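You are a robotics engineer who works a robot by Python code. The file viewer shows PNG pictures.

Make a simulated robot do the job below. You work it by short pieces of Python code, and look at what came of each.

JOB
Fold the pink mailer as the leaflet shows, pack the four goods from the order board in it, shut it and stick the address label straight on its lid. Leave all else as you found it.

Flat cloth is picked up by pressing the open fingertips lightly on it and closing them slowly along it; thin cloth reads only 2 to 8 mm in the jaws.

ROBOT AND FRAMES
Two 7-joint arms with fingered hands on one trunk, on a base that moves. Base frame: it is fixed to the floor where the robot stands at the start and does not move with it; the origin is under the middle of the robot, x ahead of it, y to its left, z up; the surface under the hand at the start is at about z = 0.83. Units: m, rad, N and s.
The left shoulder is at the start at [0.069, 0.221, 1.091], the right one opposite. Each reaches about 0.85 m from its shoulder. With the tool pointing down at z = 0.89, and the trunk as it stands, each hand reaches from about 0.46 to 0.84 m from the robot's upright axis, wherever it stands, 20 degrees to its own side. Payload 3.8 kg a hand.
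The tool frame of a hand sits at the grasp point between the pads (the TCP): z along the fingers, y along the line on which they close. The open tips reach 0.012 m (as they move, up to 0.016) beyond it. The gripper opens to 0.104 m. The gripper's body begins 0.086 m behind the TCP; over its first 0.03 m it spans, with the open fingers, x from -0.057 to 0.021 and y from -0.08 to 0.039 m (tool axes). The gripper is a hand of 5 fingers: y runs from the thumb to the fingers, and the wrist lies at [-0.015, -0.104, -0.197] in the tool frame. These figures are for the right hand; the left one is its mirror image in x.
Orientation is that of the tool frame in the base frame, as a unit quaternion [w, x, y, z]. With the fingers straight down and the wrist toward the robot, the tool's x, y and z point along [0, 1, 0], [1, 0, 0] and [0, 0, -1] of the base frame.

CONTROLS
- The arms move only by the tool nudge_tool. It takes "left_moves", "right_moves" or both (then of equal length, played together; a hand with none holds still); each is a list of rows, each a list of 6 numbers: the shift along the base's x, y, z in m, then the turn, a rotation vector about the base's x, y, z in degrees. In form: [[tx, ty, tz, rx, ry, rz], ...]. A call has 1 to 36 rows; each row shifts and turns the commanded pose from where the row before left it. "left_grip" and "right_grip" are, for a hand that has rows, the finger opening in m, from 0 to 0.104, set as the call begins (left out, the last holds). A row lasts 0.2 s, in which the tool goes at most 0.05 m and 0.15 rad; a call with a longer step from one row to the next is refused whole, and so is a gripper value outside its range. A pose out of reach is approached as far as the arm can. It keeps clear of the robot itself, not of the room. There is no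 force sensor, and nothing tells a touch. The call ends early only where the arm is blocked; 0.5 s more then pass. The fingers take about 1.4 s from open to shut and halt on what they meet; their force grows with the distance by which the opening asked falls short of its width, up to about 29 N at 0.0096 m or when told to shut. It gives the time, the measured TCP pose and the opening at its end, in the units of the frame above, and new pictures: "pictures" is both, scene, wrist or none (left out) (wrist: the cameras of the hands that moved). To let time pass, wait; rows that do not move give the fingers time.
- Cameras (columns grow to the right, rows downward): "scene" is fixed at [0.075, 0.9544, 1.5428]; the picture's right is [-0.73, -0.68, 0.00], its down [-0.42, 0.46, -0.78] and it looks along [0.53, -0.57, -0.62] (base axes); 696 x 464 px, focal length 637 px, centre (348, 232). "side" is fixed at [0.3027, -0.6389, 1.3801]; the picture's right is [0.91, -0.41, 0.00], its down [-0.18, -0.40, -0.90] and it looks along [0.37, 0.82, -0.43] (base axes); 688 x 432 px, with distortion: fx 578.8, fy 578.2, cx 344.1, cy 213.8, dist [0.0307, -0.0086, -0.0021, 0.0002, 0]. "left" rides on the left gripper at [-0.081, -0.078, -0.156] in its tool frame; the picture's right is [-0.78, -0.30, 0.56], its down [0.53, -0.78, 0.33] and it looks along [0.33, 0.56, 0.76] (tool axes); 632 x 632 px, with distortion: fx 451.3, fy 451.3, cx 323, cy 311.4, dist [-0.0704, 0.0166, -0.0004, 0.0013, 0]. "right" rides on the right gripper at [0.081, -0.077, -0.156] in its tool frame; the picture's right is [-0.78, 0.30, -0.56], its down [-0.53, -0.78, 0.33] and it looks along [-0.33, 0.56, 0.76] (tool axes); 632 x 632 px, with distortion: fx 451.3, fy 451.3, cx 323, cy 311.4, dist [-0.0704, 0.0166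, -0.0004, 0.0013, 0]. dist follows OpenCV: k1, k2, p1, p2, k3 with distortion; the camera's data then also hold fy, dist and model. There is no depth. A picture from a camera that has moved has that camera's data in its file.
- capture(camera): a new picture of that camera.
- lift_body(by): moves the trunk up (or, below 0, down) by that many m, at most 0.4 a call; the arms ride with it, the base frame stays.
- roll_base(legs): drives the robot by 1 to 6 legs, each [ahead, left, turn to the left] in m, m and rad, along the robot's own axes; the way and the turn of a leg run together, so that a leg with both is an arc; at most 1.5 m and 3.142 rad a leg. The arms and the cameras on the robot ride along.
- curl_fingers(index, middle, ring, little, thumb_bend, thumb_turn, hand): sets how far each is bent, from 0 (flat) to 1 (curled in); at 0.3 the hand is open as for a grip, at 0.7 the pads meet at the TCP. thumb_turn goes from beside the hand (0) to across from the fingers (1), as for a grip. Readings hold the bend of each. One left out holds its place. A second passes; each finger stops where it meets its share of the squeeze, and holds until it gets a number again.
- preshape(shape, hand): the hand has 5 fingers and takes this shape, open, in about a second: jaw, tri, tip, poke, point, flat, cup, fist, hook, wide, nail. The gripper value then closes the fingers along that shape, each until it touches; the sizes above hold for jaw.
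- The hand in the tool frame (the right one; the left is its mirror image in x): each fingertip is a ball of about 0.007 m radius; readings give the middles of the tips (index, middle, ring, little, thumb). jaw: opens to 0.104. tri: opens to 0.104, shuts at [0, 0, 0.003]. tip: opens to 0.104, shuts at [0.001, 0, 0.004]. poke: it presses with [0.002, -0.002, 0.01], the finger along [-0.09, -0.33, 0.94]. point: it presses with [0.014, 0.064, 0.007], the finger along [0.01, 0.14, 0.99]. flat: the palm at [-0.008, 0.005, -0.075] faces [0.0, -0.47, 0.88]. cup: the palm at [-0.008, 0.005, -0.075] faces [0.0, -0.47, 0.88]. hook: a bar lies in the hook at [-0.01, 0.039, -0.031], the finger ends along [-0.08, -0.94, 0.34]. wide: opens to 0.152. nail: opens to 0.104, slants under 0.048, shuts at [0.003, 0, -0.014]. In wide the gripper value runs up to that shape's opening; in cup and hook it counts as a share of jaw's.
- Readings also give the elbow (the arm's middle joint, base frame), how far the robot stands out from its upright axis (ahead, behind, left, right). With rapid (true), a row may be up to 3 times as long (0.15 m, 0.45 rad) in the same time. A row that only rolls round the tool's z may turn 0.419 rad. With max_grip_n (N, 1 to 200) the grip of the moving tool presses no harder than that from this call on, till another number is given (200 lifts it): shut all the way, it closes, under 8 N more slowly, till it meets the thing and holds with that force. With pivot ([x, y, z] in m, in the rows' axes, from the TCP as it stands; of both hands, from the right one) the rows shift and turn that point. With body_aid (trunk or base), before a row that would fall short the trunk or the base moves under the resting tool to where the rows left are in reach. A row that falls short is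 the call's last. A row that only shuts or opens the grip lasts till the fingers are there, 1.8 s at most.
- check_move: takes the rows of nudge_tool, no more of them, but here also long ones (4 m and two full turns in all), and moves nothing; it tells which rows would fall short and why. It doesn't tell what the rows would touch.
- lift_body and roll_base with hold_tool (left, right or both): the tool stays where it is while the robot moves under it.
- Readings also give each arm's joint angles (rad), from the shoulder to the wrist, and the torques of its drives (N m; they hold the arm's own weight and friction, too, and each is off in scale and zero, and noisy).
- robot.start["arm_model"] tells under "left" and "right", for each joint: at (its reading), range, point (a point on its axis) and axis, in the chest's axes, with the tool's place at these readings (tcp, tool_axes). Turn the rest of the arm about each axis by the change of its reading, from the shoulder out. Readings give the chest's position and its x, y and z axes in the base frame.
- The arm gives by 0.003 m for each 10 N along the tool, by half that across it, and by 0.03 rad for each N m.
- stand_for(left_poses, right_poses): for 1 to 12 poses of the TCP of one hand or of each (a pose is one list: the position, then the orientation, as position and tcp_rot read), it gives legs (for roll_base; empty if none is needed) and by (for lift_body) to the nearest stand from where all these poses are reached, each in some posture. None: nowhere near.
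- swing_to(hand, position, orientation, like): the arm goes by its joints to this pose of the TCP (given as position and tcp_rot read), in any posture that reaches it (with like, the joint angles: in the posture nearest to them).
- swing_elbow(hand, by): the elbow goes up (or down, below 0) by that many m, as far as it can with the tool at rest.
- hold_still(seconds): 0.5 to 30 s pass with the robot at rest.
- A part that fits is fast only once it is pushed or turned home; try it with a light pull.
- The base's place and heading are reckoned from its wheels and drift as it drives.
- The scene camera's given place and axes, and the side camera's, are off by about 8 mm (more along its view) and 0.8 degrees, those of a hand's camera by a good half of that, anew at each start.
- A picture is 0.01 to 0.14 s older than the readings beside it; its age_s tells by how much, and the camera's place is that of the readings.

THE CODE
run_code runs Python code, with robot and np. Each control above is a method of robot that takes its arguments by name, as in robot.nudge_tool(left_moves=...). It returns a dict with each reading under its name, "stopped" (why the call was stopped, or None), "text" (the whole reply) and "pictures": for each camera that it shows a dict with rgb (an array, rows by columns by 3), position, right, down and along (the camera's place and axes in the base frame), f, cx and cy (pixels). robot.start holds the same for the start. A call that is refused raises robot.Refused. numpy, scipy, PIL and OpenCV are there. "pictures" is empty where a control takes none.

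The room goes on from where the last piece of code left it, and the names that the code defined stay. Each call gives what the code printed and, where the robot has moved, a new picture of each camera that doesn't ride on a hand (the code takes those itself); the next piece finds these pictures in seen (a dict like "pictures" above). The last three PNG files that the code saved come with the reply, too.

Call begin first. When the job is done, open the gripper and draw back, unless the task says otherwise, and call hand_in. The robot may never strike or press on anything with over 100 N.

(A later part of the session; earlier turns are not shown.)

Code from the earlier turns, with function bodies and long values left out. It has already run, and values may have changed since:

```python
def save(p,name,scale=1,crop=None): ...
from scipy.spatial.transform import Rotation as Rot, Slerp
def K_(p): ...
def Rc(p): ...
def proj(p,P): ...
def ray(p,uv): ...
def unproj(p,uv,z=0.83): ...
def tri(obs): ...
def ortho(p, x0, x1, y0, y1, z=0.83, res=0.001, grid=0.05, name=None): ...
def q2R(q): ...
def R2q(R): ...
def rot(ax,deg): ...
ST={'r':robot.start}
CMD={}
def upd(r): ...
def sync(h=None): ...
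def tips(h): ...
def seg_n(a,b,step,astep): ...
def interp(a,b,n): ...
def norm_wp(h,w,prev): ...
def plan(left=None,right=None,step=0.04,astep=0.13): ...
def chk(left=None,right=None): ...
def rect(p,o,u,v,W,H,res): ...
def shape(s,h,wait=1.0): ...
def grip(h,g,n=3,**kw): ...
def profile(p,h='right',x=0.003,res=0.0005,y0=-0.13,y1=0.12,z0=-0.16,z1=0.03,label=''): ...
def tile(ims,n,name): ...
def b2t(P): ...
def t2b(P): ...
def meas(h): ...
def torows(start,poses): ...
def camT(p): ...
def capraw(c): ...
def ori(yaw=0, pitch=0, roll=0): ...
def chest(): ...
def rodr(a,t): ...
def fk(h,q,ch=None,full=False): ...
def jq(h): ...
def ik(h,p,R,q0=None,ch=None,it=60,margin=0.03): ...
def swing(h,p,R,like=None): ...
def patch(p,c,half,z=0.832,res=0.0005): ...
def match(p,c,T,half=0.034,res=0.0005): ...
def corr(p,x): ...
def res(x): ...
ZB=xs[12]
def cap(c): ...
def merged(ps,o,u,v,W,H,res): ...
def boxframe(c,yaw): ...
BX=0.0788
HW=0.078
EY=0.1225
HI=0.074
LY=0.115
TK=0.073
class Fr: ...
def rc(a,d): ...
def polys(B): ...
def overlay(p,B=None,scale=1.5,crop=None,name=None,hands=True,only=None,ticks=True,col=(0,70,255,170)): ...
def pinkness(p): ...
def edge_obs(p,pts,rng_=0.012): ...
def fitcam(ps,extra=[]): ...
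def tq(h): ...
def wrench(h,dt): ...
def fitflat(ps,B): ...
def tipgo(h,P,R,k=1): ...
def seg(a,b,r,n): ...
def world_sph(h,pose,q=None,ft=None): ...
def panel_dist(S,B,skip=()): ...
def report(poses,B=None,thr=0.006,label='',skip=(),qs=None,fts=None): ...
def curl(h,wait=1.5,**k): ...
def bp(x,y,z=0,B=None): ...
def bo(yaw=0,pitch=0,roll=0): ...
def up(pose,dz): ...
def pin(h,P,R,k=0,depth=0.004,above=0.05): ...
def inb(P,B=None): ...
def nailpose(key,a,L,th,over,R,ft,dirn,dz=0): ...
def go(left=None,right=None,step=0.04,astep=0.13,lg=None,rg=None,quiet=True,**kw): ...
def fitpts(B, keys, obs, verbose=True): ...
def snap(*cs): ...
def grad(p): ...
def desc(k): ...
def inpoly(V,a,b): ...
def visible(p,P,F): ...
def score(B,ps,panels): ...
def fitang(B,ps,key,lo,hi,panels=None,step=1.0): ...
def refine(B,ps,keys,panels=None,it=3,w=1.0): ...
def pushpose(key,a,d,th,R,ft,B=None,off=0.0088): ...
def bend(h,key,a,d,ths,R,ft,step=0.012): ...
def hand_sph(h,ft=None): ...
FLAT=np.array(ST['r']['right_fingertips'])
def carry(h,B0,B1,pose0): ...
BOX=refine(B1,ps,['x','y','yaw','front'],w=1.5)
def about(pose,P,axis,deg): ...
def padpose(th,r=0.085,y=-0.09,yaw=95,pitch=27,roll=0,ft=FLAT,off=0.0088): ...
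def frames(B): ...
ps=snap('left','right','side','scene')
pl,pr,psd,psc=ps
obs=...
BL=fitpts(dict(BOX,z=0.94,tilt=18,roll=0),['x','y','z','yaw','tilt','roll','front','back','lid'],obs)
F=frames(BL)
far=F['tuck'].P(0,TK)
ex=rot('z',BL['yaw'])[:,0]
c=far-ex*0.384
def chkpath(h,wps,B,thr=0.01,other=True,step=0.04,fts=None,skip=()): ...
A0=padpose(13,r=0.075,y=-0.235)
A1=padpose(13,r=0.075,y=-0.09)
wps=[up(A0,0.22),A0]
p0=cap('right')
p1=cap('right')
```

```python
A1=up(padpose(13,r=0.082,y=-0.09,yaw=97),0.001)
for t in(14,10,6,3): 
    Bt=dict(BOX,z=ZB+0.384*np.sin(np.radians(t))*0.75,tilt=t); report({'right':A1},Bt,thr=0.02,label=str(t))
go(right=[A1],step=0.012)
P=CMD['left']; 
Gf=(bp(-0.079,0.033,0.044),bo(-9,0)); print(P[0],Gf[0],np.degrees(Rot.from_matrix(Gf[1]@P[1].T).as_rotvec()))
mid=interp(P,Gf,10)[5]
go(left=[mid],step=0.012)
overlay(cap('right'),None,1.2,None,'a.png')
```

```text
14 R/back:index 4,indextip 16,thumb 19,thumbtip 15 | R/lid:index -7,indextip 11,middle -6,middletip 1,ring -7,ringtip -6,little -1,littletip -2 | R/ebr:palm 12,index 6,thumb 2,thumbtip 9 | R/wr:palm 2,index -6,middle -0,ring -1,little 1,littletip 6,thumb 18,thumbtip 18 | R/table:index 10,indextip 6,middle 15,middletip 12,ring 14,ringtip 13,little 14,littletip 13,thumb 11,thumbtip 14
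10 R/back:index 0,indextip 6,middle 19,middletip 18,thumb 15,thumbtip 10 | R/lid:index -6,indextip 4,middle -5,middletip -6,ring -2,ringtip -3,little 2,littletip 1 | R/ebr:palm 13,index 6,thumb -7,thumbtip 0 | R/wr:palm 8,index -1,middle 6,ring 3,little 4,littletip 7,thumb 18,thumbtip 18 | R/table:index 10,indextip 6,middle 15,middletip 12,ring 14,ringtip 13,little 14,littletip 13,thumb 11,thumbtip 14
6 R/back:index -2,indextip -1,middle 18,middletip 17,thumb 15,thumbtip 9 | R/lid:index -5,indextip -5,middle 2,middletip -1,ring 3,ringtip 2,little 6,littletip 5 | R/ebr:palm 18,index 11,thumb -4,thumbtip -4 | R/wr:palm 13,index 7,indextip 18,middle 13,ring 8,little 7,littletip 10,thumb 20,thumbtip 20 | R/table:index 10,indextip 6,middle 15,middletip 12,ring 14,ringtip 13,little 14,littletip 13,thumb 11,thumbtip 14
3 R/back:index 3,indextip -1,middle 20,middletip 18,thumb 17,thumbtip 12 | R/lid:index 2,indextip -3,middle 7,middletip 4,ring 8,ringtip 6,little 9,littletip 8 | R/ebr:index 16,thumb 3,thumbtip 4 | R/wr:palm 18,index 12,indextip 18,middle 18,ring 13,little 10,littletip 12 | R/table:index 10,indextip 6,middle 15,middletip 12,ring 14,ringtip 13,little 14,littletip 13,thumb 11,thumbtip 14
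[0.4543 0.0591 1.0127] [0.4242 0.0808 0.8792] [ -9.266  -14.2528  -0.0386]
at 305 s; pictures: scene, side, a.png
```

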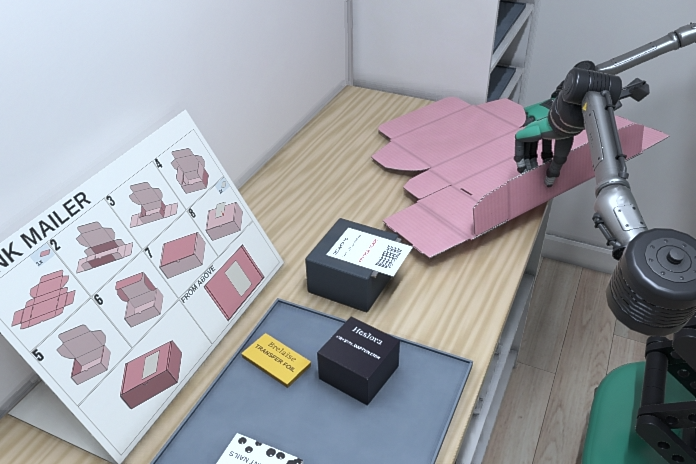

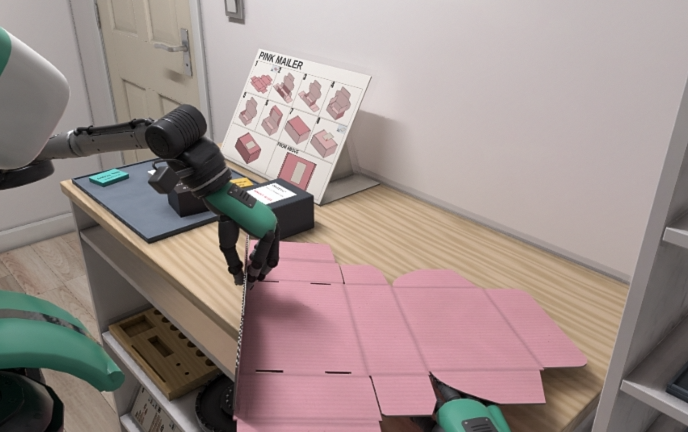

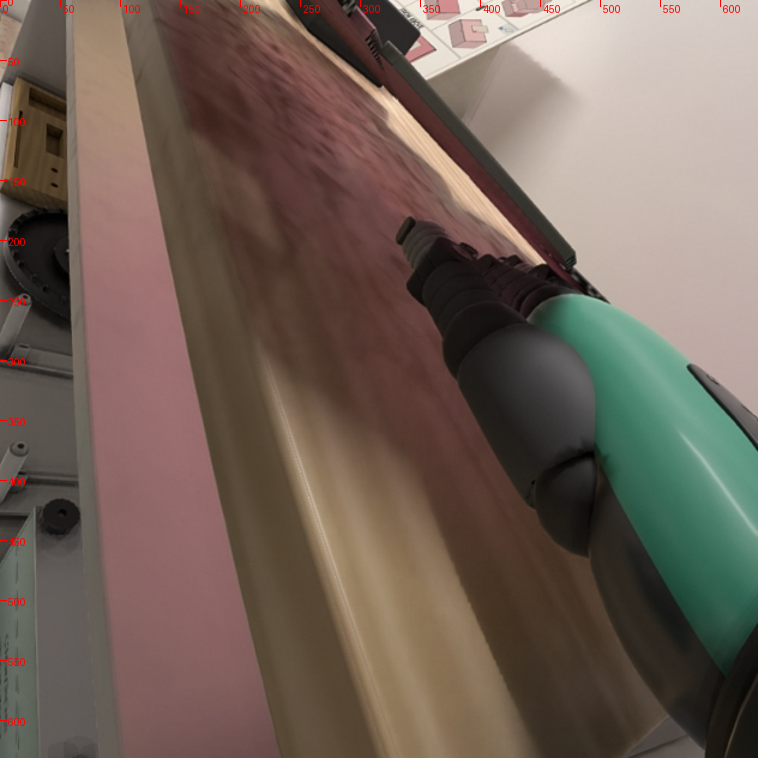

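```python
B1=dict(BOX,x=0.508,y=-0.003,yaw=-33)
Lp=carry('left',BOX,B1,up(Gf,0.004)); Rp=carry('right',BOX,B1,CMD['right'])
report({'right':Rp},None,thr=0.05)
go(left=[carry('left',BOX,B1,up(Gf,0.03)),Lp],right=[Rp,Rp],step=0.01,astep=0.04)
ps=snap('left','side','scene')
B2=dict(B1,z=ZB+0.008,tilt=-5,front=90)
B2=refine(B2,ps,['x','y','yaw','z','tilt','front','back','lid'],w=2,it=4) if False else B2
overlay(ps[0],B2,1.2,None,'a.png'); overlay(ps[1],B2,2.5,(220,200,650,432),'b.png')
```

```text
R/table:flange 28,palm 23,cam 41,index 10,indextip 6,middle 16,middletip 13,ring 14,ringtip 12,little 14,littletip 13,thumb 11,thumbtip 14 | R/shelf:palm 25,little 36
at 307 s; pictures: scene, side, a.png, b.png
```

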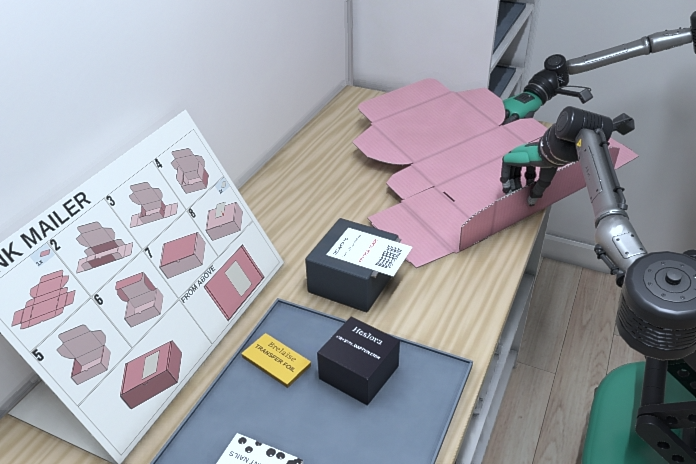

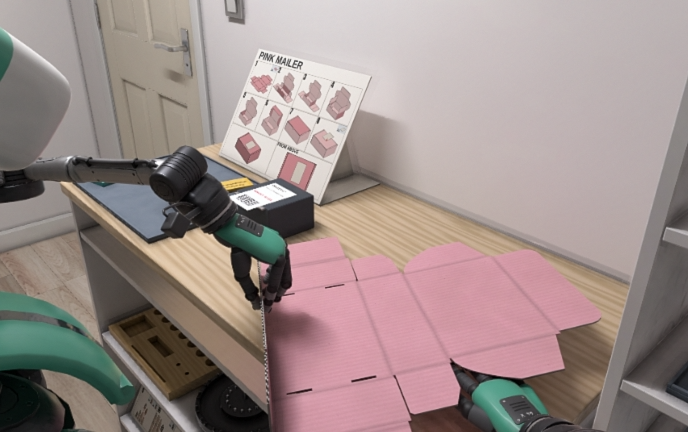

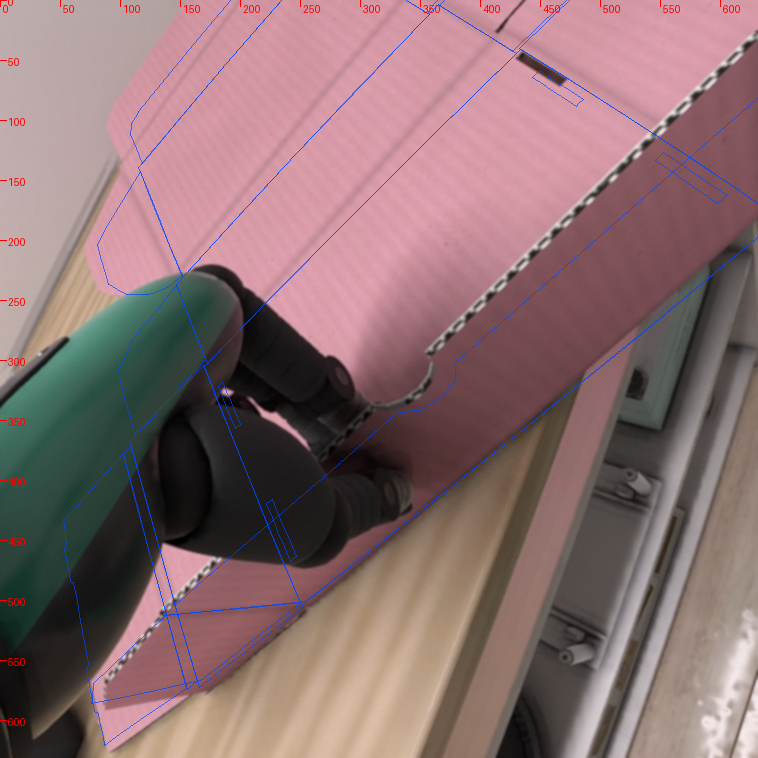

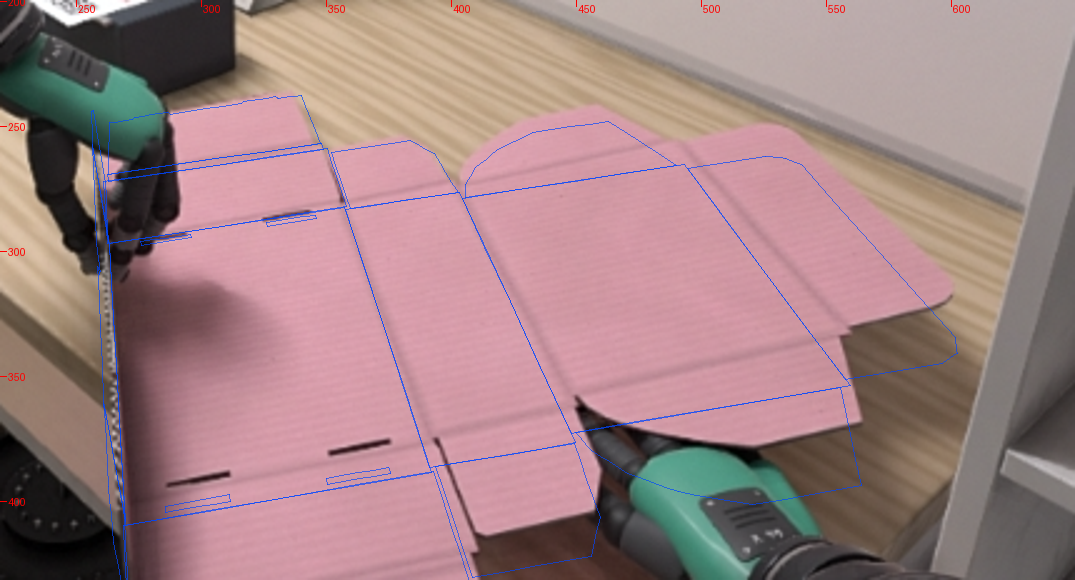

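```python
BOX.update(x=0.510,y=-0.001,yaw=-32.5)
grip('left',0.05,5,max_grip_n=200)
go(left=[up(CMD['left'],0.09)],step=0.02)
shape('poke','left',1.5); FL=np.array(ST['r']['left_fingertips'])
Rp=bo(-25,18)
for th in(20,90,105,112): report({'left':tipgo('left',bp(0.012,-0.045,0.005),Rp,0)},dict(BOX,back=th),thr=0.012,label=str(th))
pose=tipgo('left',bp(0.012,-0.045,0.007),Rp,0)
go(left=[up(pose,0.11),up(pose,0.035)]); t0=tq('left')
go(left=[up(pose,-0.013)],step=0.006); print(np.round(wrench('left',tq('left')-t0),1))
ps=snap('left','side','scene')
B2=fitang(BOX,ps,'back',5,40); B2=refine(B2,ps,['x','y','yaw','front','back','lid'],w=2); B2=refine(B2,ps,['x','y','yaw','front','back','lid','wr','ebr','tuck'])
overlay(ps[0],B2,1.2,None,'a.png'); overlay(ps[1],B2,2.5,(220,150,650,432),'b.png')
```

```text
20 L/base:index 4,indextip -2 | L/front:flange 12 | L/table:index 7,indextip 0
90 L/base:index 4,indextip -2 | L/front:flange 12 | L/table:index 7,indextip 0
105 L/base:index 4,indextip -2 | L/front:flange 12 | L/lid:palm 10 | L/table:index 7,indextip 0
112 L/base:index 4,indextip -2 | L/front:flange 12 | L/back:middle 9,ring 6,little 7 | L/lid:palm -3,middle 9,ring 6,little 4 | L/table:index 7,indextip 0
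left at [ 0.4971 -0.0403  0.8423] err mm [-1.   3.8 10.4] rot err [-0.6 -0.3 -0. ] gap 0.0
[ 1.1  1.6 15.6]
back = 23.0 score 24.39 next [(30.0, 12.53)]
{'x': 0.5075, 'y': 0.001, 'yaw': -31.7, 'front': 89.9136, 'back': 23.0, 'lid': -0.4091}
{'x': 0.5075, 'y': 0.001, 'yaw': -31.5182, 'front': 89.9136, 'back': 23.0, 'lid': -0.4091, 'wr': 4.6909, 'ebr': 0.2045, 'tuck': -1.8545}
at 318 s; pictures: scene, side, a.png, b.png
```

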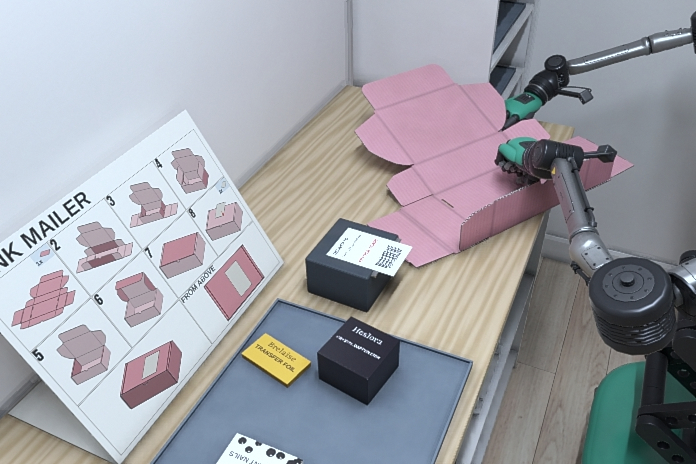

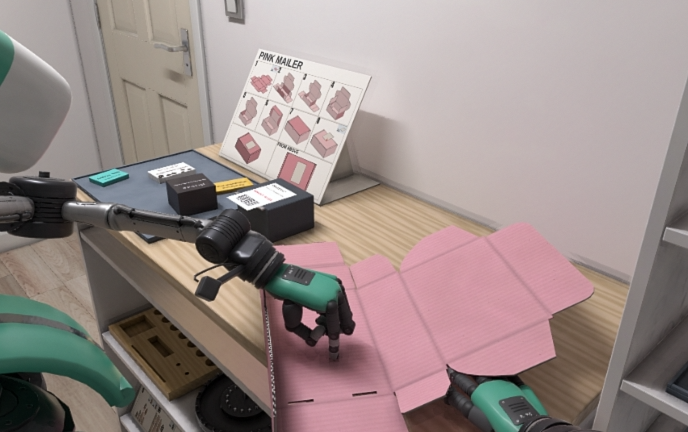

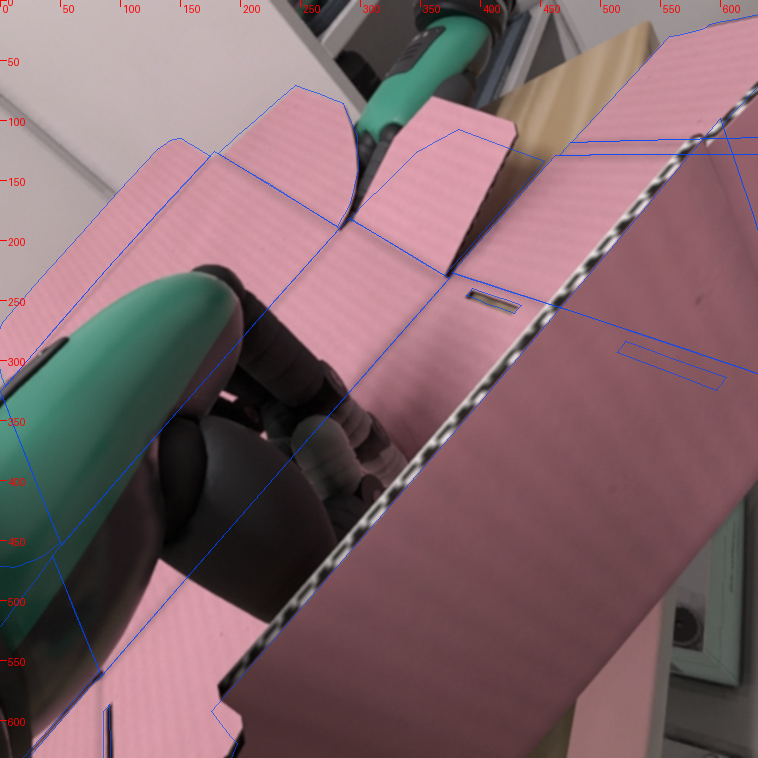

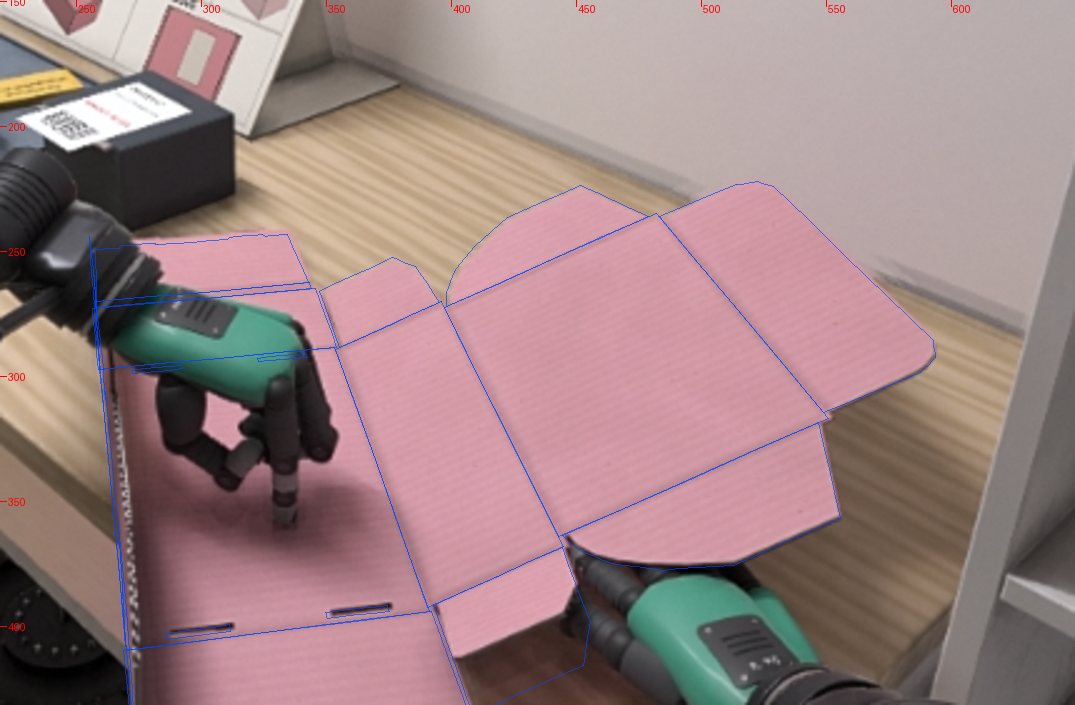

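```python
BOX.update({k:B2[k] for k in('x','y','yaw')})
pp=lambda th,**k: padpose(th,r=0.080,y=-0.088,yaw=97,**k)
print(inb(tips('right')[0]),inb(pp(20)[0]+pp(20)[1]@FLAT[0]))
go(right=[pp(22),pp(28)],step=0.006)
print(curl('right',thumb_bend=0.0,wait=2.0)); t0=tq('right')
for th in(40,55,70,85,100):
    go(right=[pp(th-7),pp(th)],step=0.008); print(th,inb(tips('right')[0]),inb(tips('left')[0]),np.round(wrench('right',tq('right')-t0),1))
    if th==70: pm=snap('side')[0]
ps=snap('left','right','side','scene')
B2=fitang(BOX,ps,'back',75,105); B2=refine(B2,ps,['x','y','yaw','front','back','lid','wr','tuck'],w=2)
overlay(ps[1],B2,1.2,None,'a.png'); overlay(ps[2],B2,2.2,(200,50,650,432),'b.png')
```

```text
[ 0.1576 -0.0969  0.0102] [ 0.157  -0.088   0.0191]
[[ 0.0102  0.0979 -0.0294]
 [-0.0116  0.106  -0.019 ]
 [-0.0318  0.0968 -0.0236]
 [-0.0555  0.0765 -0.0355]
 [ 0.1084 -0.0251 -0.0794]]
40 [ 0.1442 -0.0853  0.0542] [ 0.0129 -0.0431  0.003 ] [-1.3  0.6 -1.7]
55 [ 0.1316 -0.085   0.07  ] [ 0.0139 -0.0448  0.0026] [ 0.5  0.6 -0. ]
70 [ 0.1134 -0.0847  0.0812] [ 0.0138 -0.0448  0.0026] [-2.5 -0.7  1.4]
85 [ 0.0965 -0.085   0.0889] [ 0.0139 -0.0448  0.0026] [-1.2 -0.7  2.3]
100 [ 0.0783 -0.0855  0.0914] [ 0.014  -0.0448  0.0026] [ 1.8 -1.1  3. ]
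back = 97.0 score 29.90 next [(103.0, 16.73)]
{'x': 0.5095, 'y': 0.001, 'yaw': -31.5182, 'front': 90.8136, 'back': 97.0, 'lid': 0.0, 'wr': 0.0, 'tuck': 2.4}
at 329 s; pictures: scene, side, a.png, b.png
```

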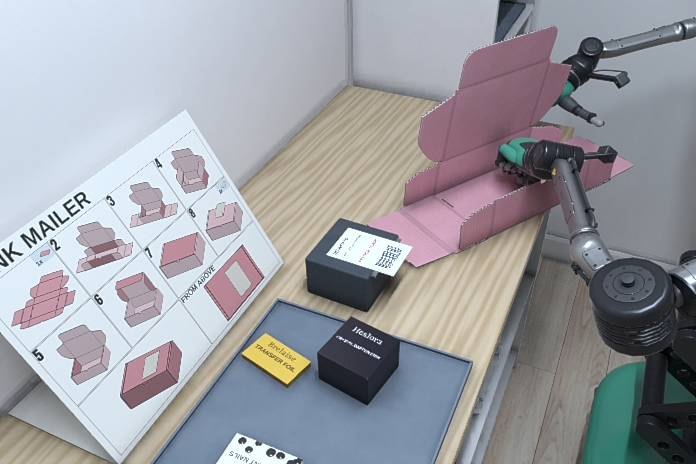

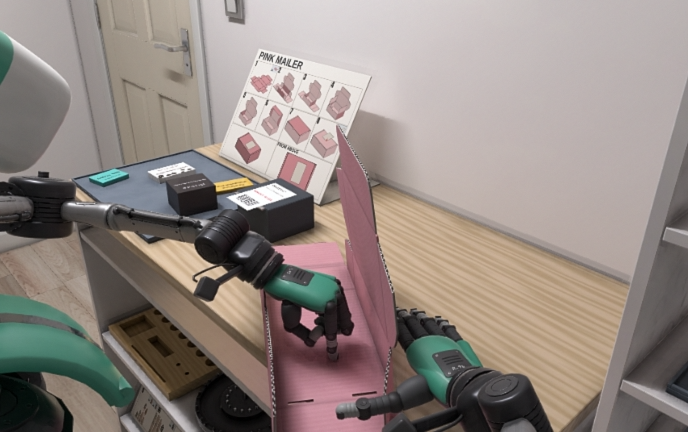

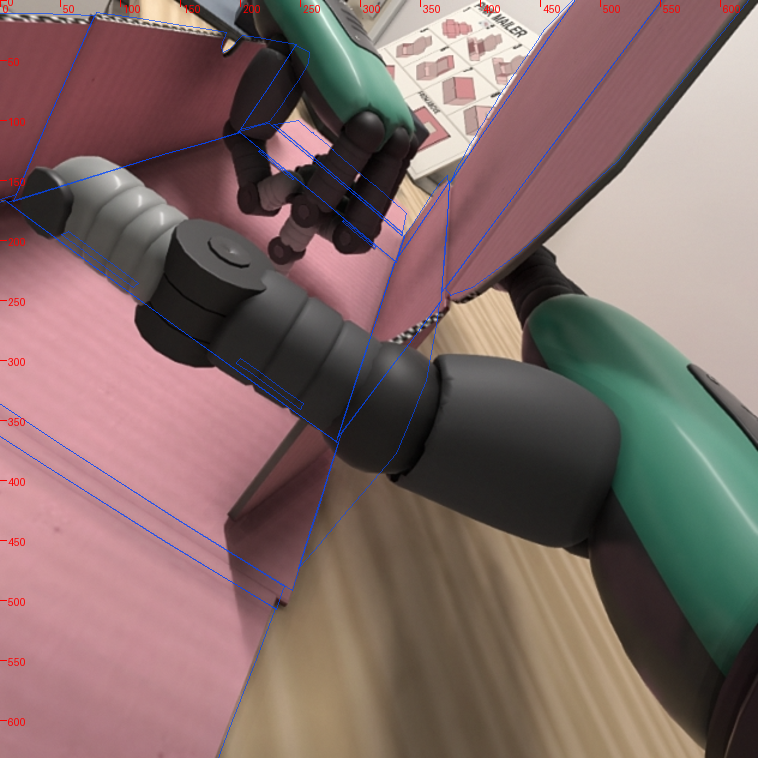

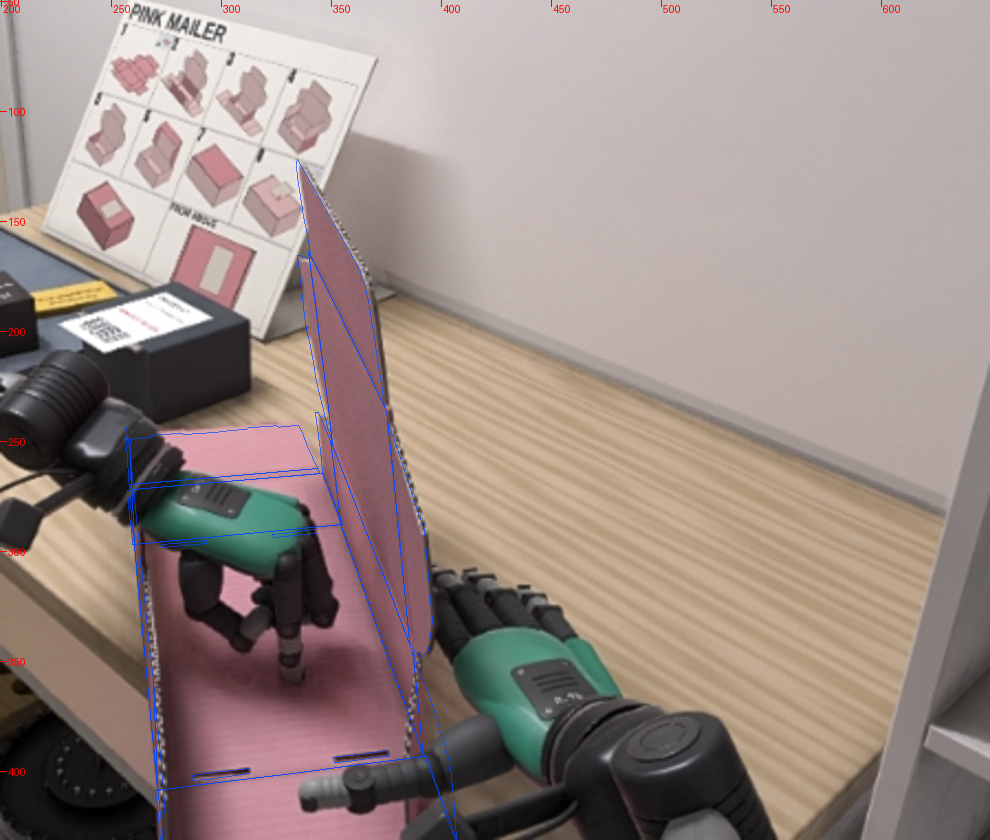

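```python
BOX.update({k:B2[k] for k in('x','y','yaw')})
go(right=[pp(104),pp(108)],step=0.006)
B2=fitang(B2,snap('side','scene'),'back',95,115)
go(right=[pp(t) for t in(95,80,65,52)],step=0.012)
go(right=[padpose(52,r=0.08,y=-0.225,yaw=97)],step=0.03)
a=CMD['right']; go(right=[(a[0]+[-0.03,0,0.12],a[1]),([0.48,-0.25,1.08],ori(45,10))])
go(left=[up(CMD['left'],0.03)],step=0.01); go(left=[up(CMD['left'],0.08),([0.46,0.10,1.05],ori(-30,5))])
ps=snap('left','right','side','scene')
BOX=fitang(B2,ps,'back',45,80); BOX=refine(BOX,ps,['x','y','yaw','front','back','lid','tuck'],w=1.5); BOX=fitang(BOX,ps,'ebr',0,50); BOX=refine(BOX,ps,['ebr','ebl','wr','wl','efl','efr','sr','sl'])
tile([overlay(ps[0],BOX,1.2),overlay(ps[1],BOX,1.2)],2,'a.png')
```

```text
back = 102.0 score 26.13 next [(108.0, 15.52)]
back = 58.0 score 26.03 next [(78.0, 7.96)]
{'x': 0.508, 'y': 0.0017, 'yaw': -31.5182, 'front': 94.4136, 'back': 58.0, 'lid': -1.8, 'tuck': 6.675}
ebr = 19.0 score 5.25 next [(36.0, 2.48)]
{'ebr': 19.0, 'ebl': 0.0, 'wr': 0.6545, 'wl': 0.0, 'efl': 0.0, 'efr': 0.0, 'sr': 1.8545, 'sl': 1.2}
at 339 s; pictures: scene, side, a.png
```

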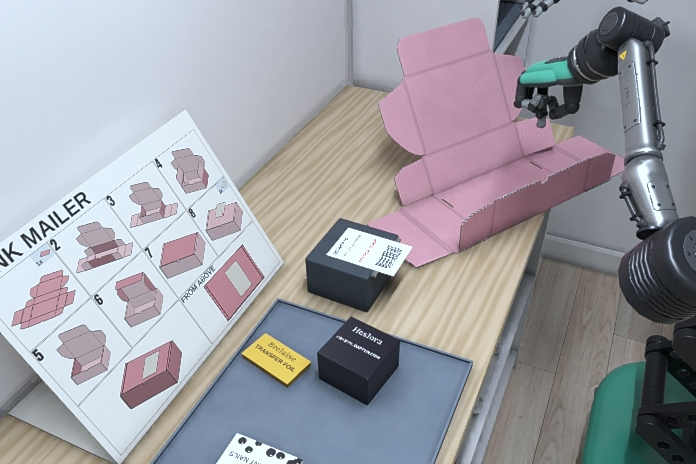

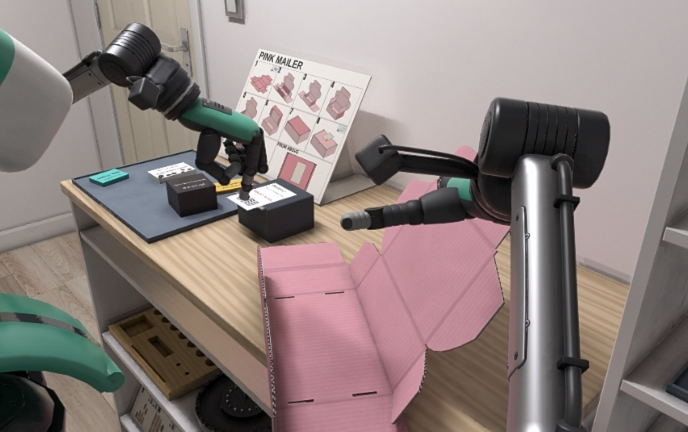

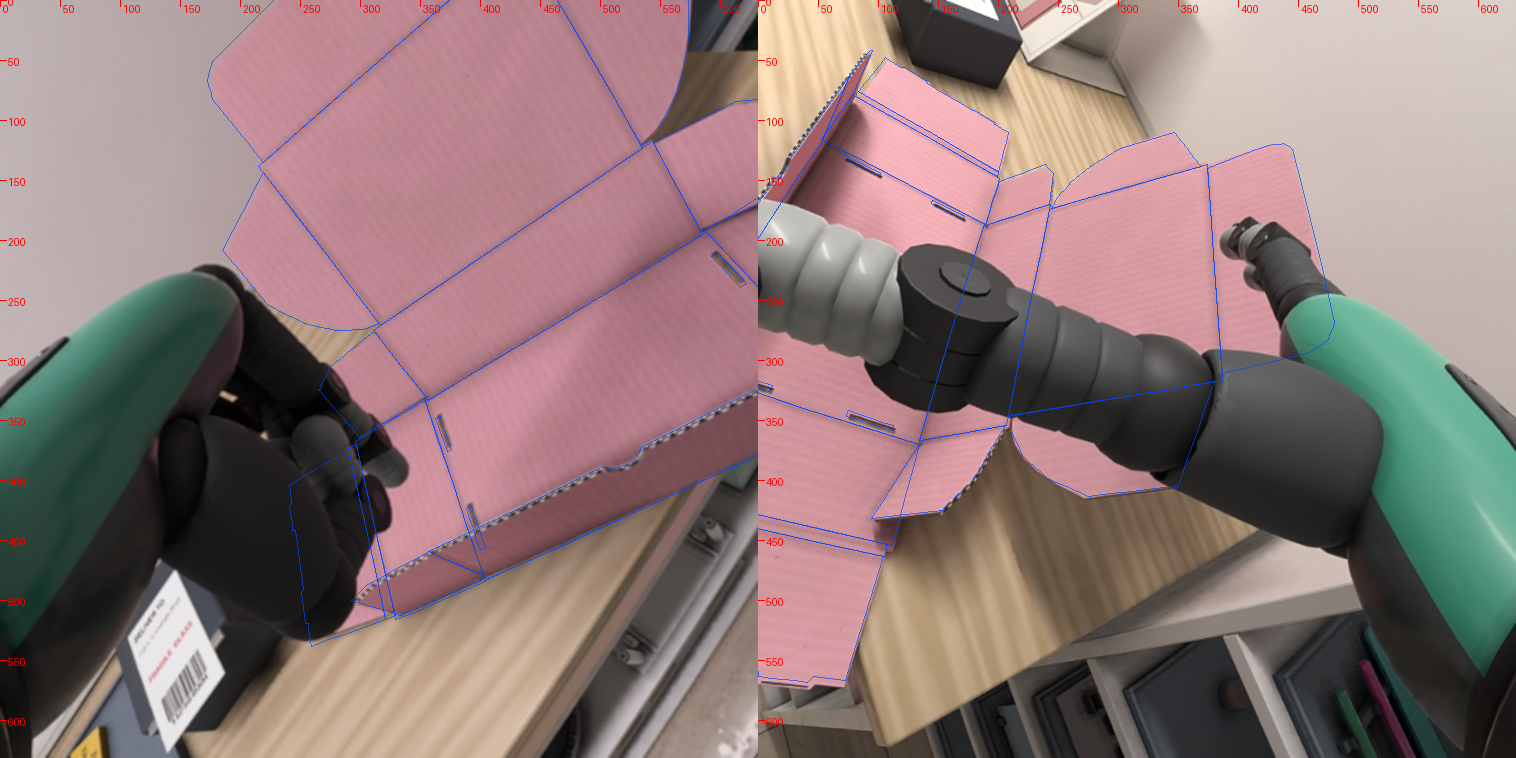

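```python
BOX.update(sr=0,sl=0,tuck=3)
shape('jaw','left',0.5); grip('left',0.05,6)
def movebox(h,B1,a=0.035,via=None,yawoff=None,release=True,hz=0.04):
    global BOX
    sg=1 if h=='left' else -1
    f=frames(BOX)['front']; G=(f.P(a,hz,-0.001),bo(-5*sg if yawoff is None else yawoff,0))
    go(**{h:[up(G,0.085)]}); go(**{h:[G]},step=0.02)
    grip(h,0.0,5,max_grip_n=20)
    go(**{h:[up(carry(h,BOX,b,G),0.002) for b in (via or [])+[B1]]},step=0.012,astep=0.05)
    ps=snap('left','right','side','scene'); BOX=refine(B1,ps,['x','y','yaw','front'],w=2.2); BOX=refine(BOX,ps,['x','y','yaw','front','back'],w=1)
    return ps
ps=movebox('left',dict(BOX,x=0.58,y=-0.012,yaw=12),via=[dict(BOX,x=0.52,y=-0.012,yaw=-15)])
tile([overlay(ps[0],BOX,1.2),overlay(ps[1],BOX,1.2)],2,'a.png')
```

```text
{'x': 0.5778, 'y': -0.0098, 'yaw': 13.68, 'front': 94.4436}
{'x': 0.5805, 'y': -0.0084, 'yaw': 14.7618, 'front': 92.4936, 'back': 55.6}
at 352 s; pictures: scene, side, a.png
```

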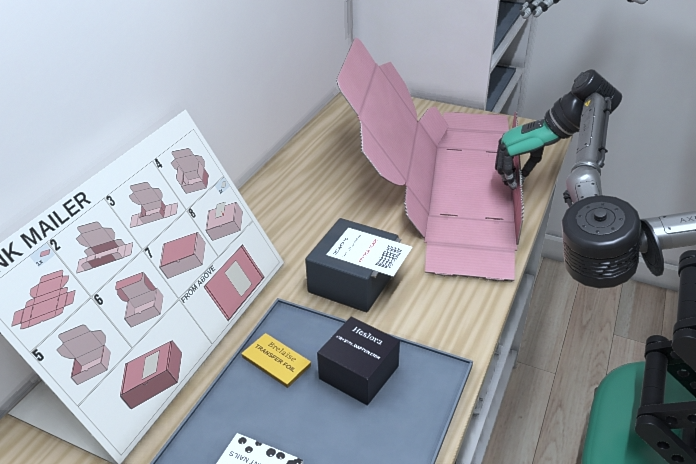

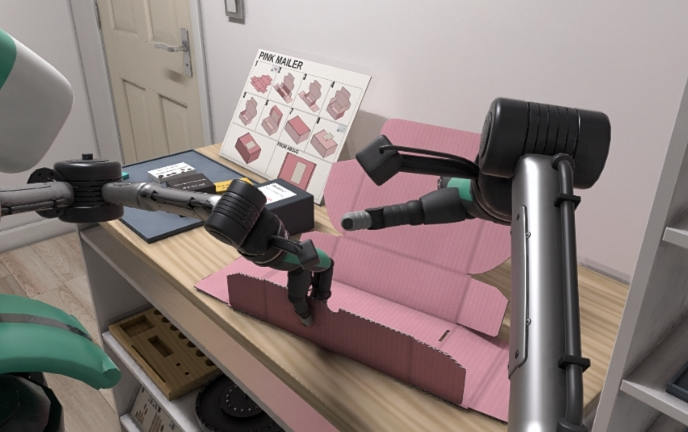

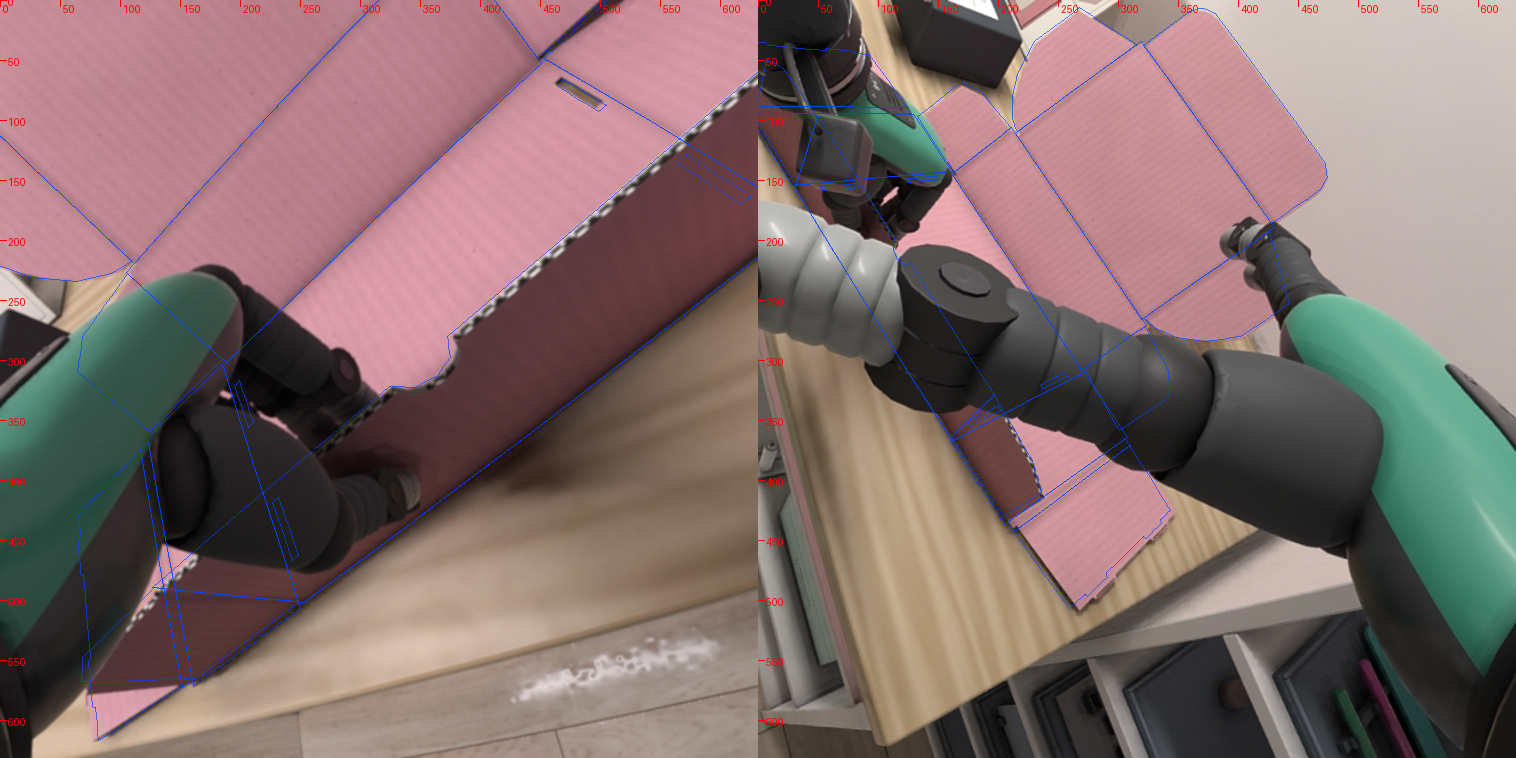

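```python
grip('left',0.05,5,max_grip_n=200); go(left=[up(CMD['left'],0.09),([0.47,0.16,1.05],ori(-25,8))],step=0.03)
ps=snap('left','right','side','scene'); BOX=refine(BOX,ps,['x','y','yaw','front','back','lid'],w=1)
shape('flat','left',1.0); FLL=curl('left',thumb_bend=0.0,wait=2.0); print(FLL)
shape('flat','right',1.5); FLR=np.array(ST['r']['right_fingertips'])
def lpad(th,r=0.056,y=0.085,yaw=-100,pitch=5,roll=0,off=0.0088):
    R=bo(yaw,pitch,roll); f=frames(dict(BOX,back=th))['back']; return (f.P(y,r,-off)-R@FLL[0],R)
STOP=tipgo('right',bp(-BX-0.0095,0.085,0.008),bo(15,5),1)
for th in[50,58,75,90,110,125,143]:
    report({'left':lpad(th),'right':STOP},dict(BOX,back=th,ebr=0),label=str(th),thr=0.012)
print(chk(right=[up(STOP,0.1),STOP]))
print(chk(left=[up(lpad(50,y=0.23),0.15),lpad(50,y=0.2),lpad(50),lpad(143)]))
```

```text
{'x': 0.5801, 'y': -0.0094, 'yaw': 14.7618, 'front': 90.0936, 'back': 55.6, 'lid': -1.35}
[[-0.0124  0.0957 -0.0258]
 [ 0.0107  0.1059 -0.0205]
 [ 0.0332  0.0987 -0.0241]
 [ 0.055   0.0761 -0.0358]
 [-0.1072 -0.0458 -0.0894]]
50 left IK 0.006 | L/back:index -6,indextip 2,middle 10 | L/lid:index -3,middle 0 | L/ebl:index 9 | L/wl:palm -13,index 2,middle -6,ring 6 | R/base:middletip 5,ringtip 11 | R/front:middle 8,middletip 3,ring 11,ringtip 7 | R/table:indextip 9,middle 8,middletip 3,ring 12,ringtip 7 | L-R 186 (elbow,cam)
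58 L/back:index -8,indextip 2 | L/lid:index -6,middle 6 | L/ebl:index 9 | L/wl:palm -11,index -3,middle 2 | R/base:middletip 5,ringtip 11 | R/front:middle 8,middletip 3,ring 11,ringtip 7 | R/table:indextip 9,middle 8,middletip 3,ring 12,ringtip 7 | L-R 180 (elbow,cam)
75 L/back:index -2,indextip 2 | L/lid:index -4 | L/ebl:index 11 | L/wl:palm -4,index -3 | R/base:middletip 5,ringtip 11 | R/front:middle 8,middletip 3,ring 11,ringtip 7 | R/table:indextip 9,middle 8,middletip 3,ring 12,ringtip 7 | L-R 181 (indextip,middletip)
90 L/back:index 2,indextip 2 | L/lid:index 3 | L/wl:palm 10,index 6 | R/base:middletip 5,ringtip 11 | R/front:middle 8,middletip 3,ring 11,ringtip 7 | R/table:indextip 9,middle 8,middletip 3,ring 12,ringtip 7 | L-R 168 (indextip,middletip)
110 L/back:index 4,indextip 2 | L/lid:index 10 | R/base:middletip 5,ringtip 11 | R/front:middle 8,middletip 3,ring 11,ringtip 7 | R/table:indextip 9,middle 8,middletip 3,ring 12,ringtip 7 | L-R 149 (indextip,middletip)
125 L/back:index 6,indextip 2 | R/base:middletip 5,ringtip 11 | R/front:middle 8,middletip 3,ring 11,ringtip 7 | R/table:indextip 9,middle 8,middletip 3,ring 12,ringtip 7 | L-R 135 (indextip,middletip)
143 L/back:index 7,indextip 2,middletip 11 | R/base:middletip 5,ringtip 11 | R/front:middle 8,middletip 3,ring 11,ringtip 7 | R/table:indextip 9,middle 8,middletip 3,ring 12,ringtip 7 | L-R 118 (indextip,middletip)
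every row is in reach
right fingertips at the last pose, as now bent (base frame): [[0.482, 0.055, 0.848], [0.505, 0.048, 0.843], [0.514, 0.027, 0.847], [0.517, -0.005, 0.857], [0.432, 0.044, 0.867]]
left hand would fall short: row 2, 3, 4 (row 2: the arm is stretched; short by 0.01 m and 0.035 rad; another posture of the arm reaches the last pose; with body_aid the robot looks for a place from which the rows are in reach)
left fingertips at the last pose, as now bent (base frame): [[0.611, 0.118, 0.875], [0.636, 0.117, 0.871], [0.653, 0.133, 0.875], [0.665, 0.163, 0.885], [0.467, 0.216, 0.928]]
at 365 s; pictures: scene, side
```

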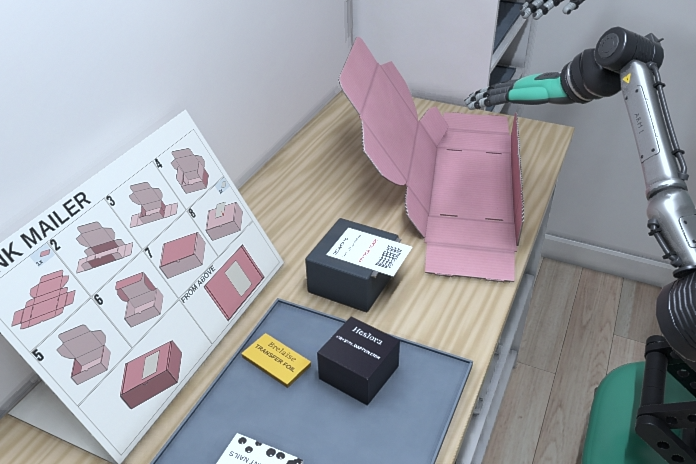

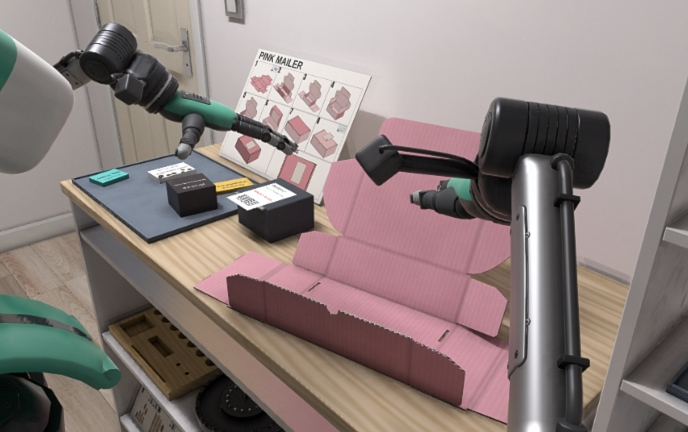

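```python
print(chest())
r=upd(robot.lift_body(by=-0.07)); sync(); print(chest(),r['trunk travel left (down, up)'],r['stands out'],CMD['left'][0],CMD['right'][0])
for th in[35,45,56]:
    report({'left':lpad(th,r=0.06,pitch=12,yaw=-97),'right':STOP},dict(BOX,back=56,ebr=0),label=str(th),thr=0.02)
print(chk(right=[up(STOP,0.1),STOP]))
print(chk(left=[up(lpad(40,y=0.23,pitch=12,yaw=-97),0.15),lpad(40,y=0.2,pitch=12,yaw=-97),lpad(40,pitch=12,yaw=-97),lpad(143)]))
```

```text
(array([0.03  , 0.    , 1.0987]), array([[ 0.9785, -0.0059,  0.2064],
       [ 0.0058,  1.    ,  0.0012],
       [-0.2064,  0.    ,  0.9785]]))
(array([0.0592, 0.0005, 1.0227]), array([[ 0.9505, -0.006 ,  0.3104],
       [ 0.0057,  1.    ,  0.0018],
       [-0.3105,  0.    ,  0.9506]])) [-0.106, 0.351] [0.58, 0.358, 0.542, 0.575] [0.4681 0.1635 0.9824] [ 0.4809 -0.2494  1.0118]
35 L/back:index 7 | L/lid:index 7 | L/ebl:palm 13,index 9 | L/wl:palm 6,index 6 | L/table:middletip 19 | L/printer:flange -5 | right IK 0.018 | R/base:middle 12,middletip 5,ring 18,ringtip 11 | R/front:indextip 19,middle 8,middletip 3,ring 11,ringtip 7 | R/table:index 15,indextip 9,middle 8,middletip 3,ring 12,ringtip 7,littletip 17 | L-R 202 (elbow,thumbtip)
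45 L/back:index 1,indextip 13 | L/lid:index -3,middle 18 | L/ebl:palm 12,index 4 | L/wl:palm -2,index -3,middle 14 | L/printer:flange 4 | right IK 0.018 | R/base:middle 12,middletip 5,ring 18,ringtip 11 | R/front:indextip 19,middle 8,middletip 3,ring 11,ringtip 7 | R/table:index 15,indextip 9,middle 8,middletip 3,ring 12,ringtip 7,littletip 17 | L-R 204 (indextip,middletip)
56 L/back:index -8,indextip 2,middle 14 | L/lid:index -6,indextip 13,middle 7 | L/ebl:palm 14,index 6,middle 19 | L/wl:palm -6,index -3,middle 3,ring 17 | L/printer:flange 13 | right IK 0.018 | R/base:middle 12,middletip 5,ring 18,ringtip 11 | R/front:indextip 19,middle 8,middletip 3,ring 11,ringtip 7 | R/table:index 15,indextip 9,middle 8,middletip 3,ring 12,ringtip 7,littletip 17 | L-R 197 (indextip,middletip)
right hand would fall short: row 2 (row 2: joint 4 at its end (1 is at the shoulder); short by 0.081 m and 0.0 rad; the last pose is in reach with the trunk moved by 0.05 m; with body_aid the robot looks for a place from which the rows are in reach)
right fingertips at the last pose, as now bent (base frame): [[0.481, 0.053, 0.847], [0.504, 0.046, 0.842], [0.514, 0.025, 0.846], [0.516, -0.007, 0.856], [0.431, 0.042, 0.866]]
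every row is in reach
left fingertips at the last pose, as now bent (base frame): [[0.614, 0.115, 0.873], [0.639, 0.115, 0.869], [0.656, 0.131, 0.872], [0.668, 0.16, 0.882], [0.469, 0.214, 0.925]]
at 366 s; pictures: scene, side
```

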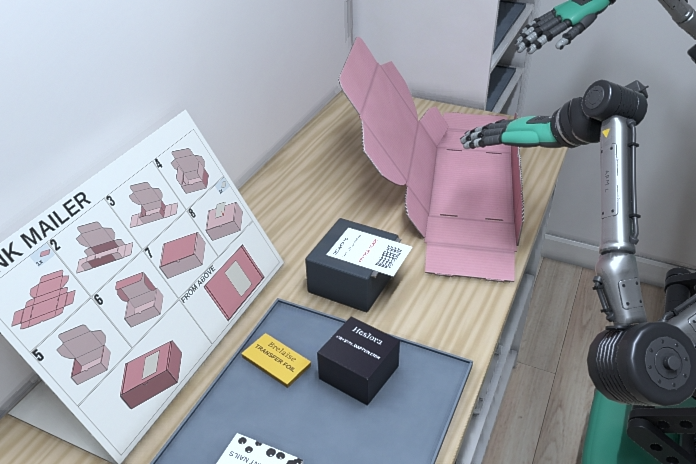

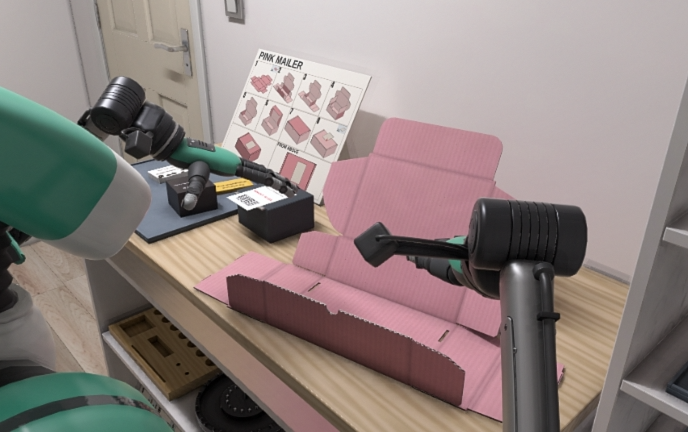

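```python
r=upd(robot.lift_body(by=0.05)); sync()
go(left=[([0.42,0.30,1.06],ori(-25,8))])
shape('jaw','right',0.5); grip('right',0.05,6)
ps=movebox('right',dict(BOX,x=0.60,y=-0.02,yaw=42),a=-0.035)
grip('right',0.05,5,max_grip_n=200); go(right=[up(CMD['right'],0.09),([0.47,-0.2,1.05],ori(45,8))],step=0.03)
ps=snap('left','right','side','scene'); BOX=refine(BOX,ps,['x','y','yaw','front','back','lid'],w=1)
shape('flat','right',1.5); FLR=np.array(ST['r']['right_fingertips'])
STOP=tipgo('right',bp(-BX-0.0095,0.08,0.008),bo(10,3),1)
for th in[35,45,56]:
    report({'left':lpad(th,r=0.065,pitch=20,yaw=-100),'right':STOP},dict(BOX,back=56,ebr=0),label=str(th),thr=0.02)
print(chk(right=[up(STOP,0.1),STOP]))
print(chk(left=[up(lpad(40,y=0.23,pitch=20,yaw=-100),0.15),lpad(40,y=0.2,pitch=20,yaw=-100),lpad(40,pitch=20,yaw=-100),lpad(143)]))
overlay(ps[1],BOX,1.2,None,'a.png')
```

```text
{'x': 0.6122, 'y': -0.0323, 'yaw': 35.88, 'front': 89.1336}
{'x': 0.6093, 'y': -0.0307, 'yaw': 35.23, 'front': 89.8836, 'back': 54.4}
{'x': 0.6083, 'y': -0.031, 'yaw': 35.23, 'front': 89.1336, 'back': 54.4, 'lid': -0.15}
35 L/back:index 14 | L/lid:index 14 | L/ebl:index 15 | L/wl:index 13 | L/printer:wrist -5,flange -29,palm 2,cam 12,forearm 11 | R/base:indextip 19,middle 12,middletip 5,ring 18,ringtip 11 | R/front:index 18,indextip 16,middle 7,middletip 2,ring 11,ringtip 6 | R/table:index 14,indextip 8,middle 9,middletip 3,ring 11,ringtip 7,littletip 18 | L-R 213 (indextip,middletip)
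45 L/back:index 6,indextip 14 | L/lid:index 4,indextip 19 | L/ebl:palm 17,index 8 | L/wl:palm 10,index 3 | L/printer:wrist 6,flange -19,palm 6 | R/base:indextip 19,middle 12,middletip 5,ring 18,ringtip 11 | R/front:index 18,indextip 16,middle 7,middletip 2,ring 11,ringtip 6 | R/table:index 14,indextip 8,middle 9,middletip 3,ring 11,ringtip 7,littletip 18 | L-R 208 (indextip,middletip)
56 L/back:index -5,indextip 2,middle 17,middletip 20 | L/lid:index -8,indextip 9,middle 12,middletip 20 | L/ebl:palm 13,index 7 | L/wl:palm 0,index -8,middle 12 | L/printer:wrist 17,flange -9,palm 12 | R/base:indextip 19,middle 12,middletip 5,ring 18,ringtip 11 | R/front:index 18,indextip 16,middle 7,middletip 2,ring 11,ringtip 6 | R/table:index 14,indextip 8,middle 9,middletip 3,ring 11,ringtip 7,littletip 18 | L-R 201 (indextip,middletip)
every row is in reach
right fingertips at the last pose, as now bent (base frame): [[0.516, -0.01, 0.849], [0.541, -0.011, 0.845], [0.557, -0.028, 0.849], [0.566, -0.059, 0.86], [0.473, -0.034, 0.87]]
every row is in reach
left fingertips at the last pose, as now bent (base frame): [[0.614, 0.093, 0.876], [0.638, 0.101, 0.872], [0.648, 0.122, 0.876], [0.649, 0.154, 0.886], [0.444, 0.135, 0.928]]
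at 388 s; pictures: scene, side, a.png
```

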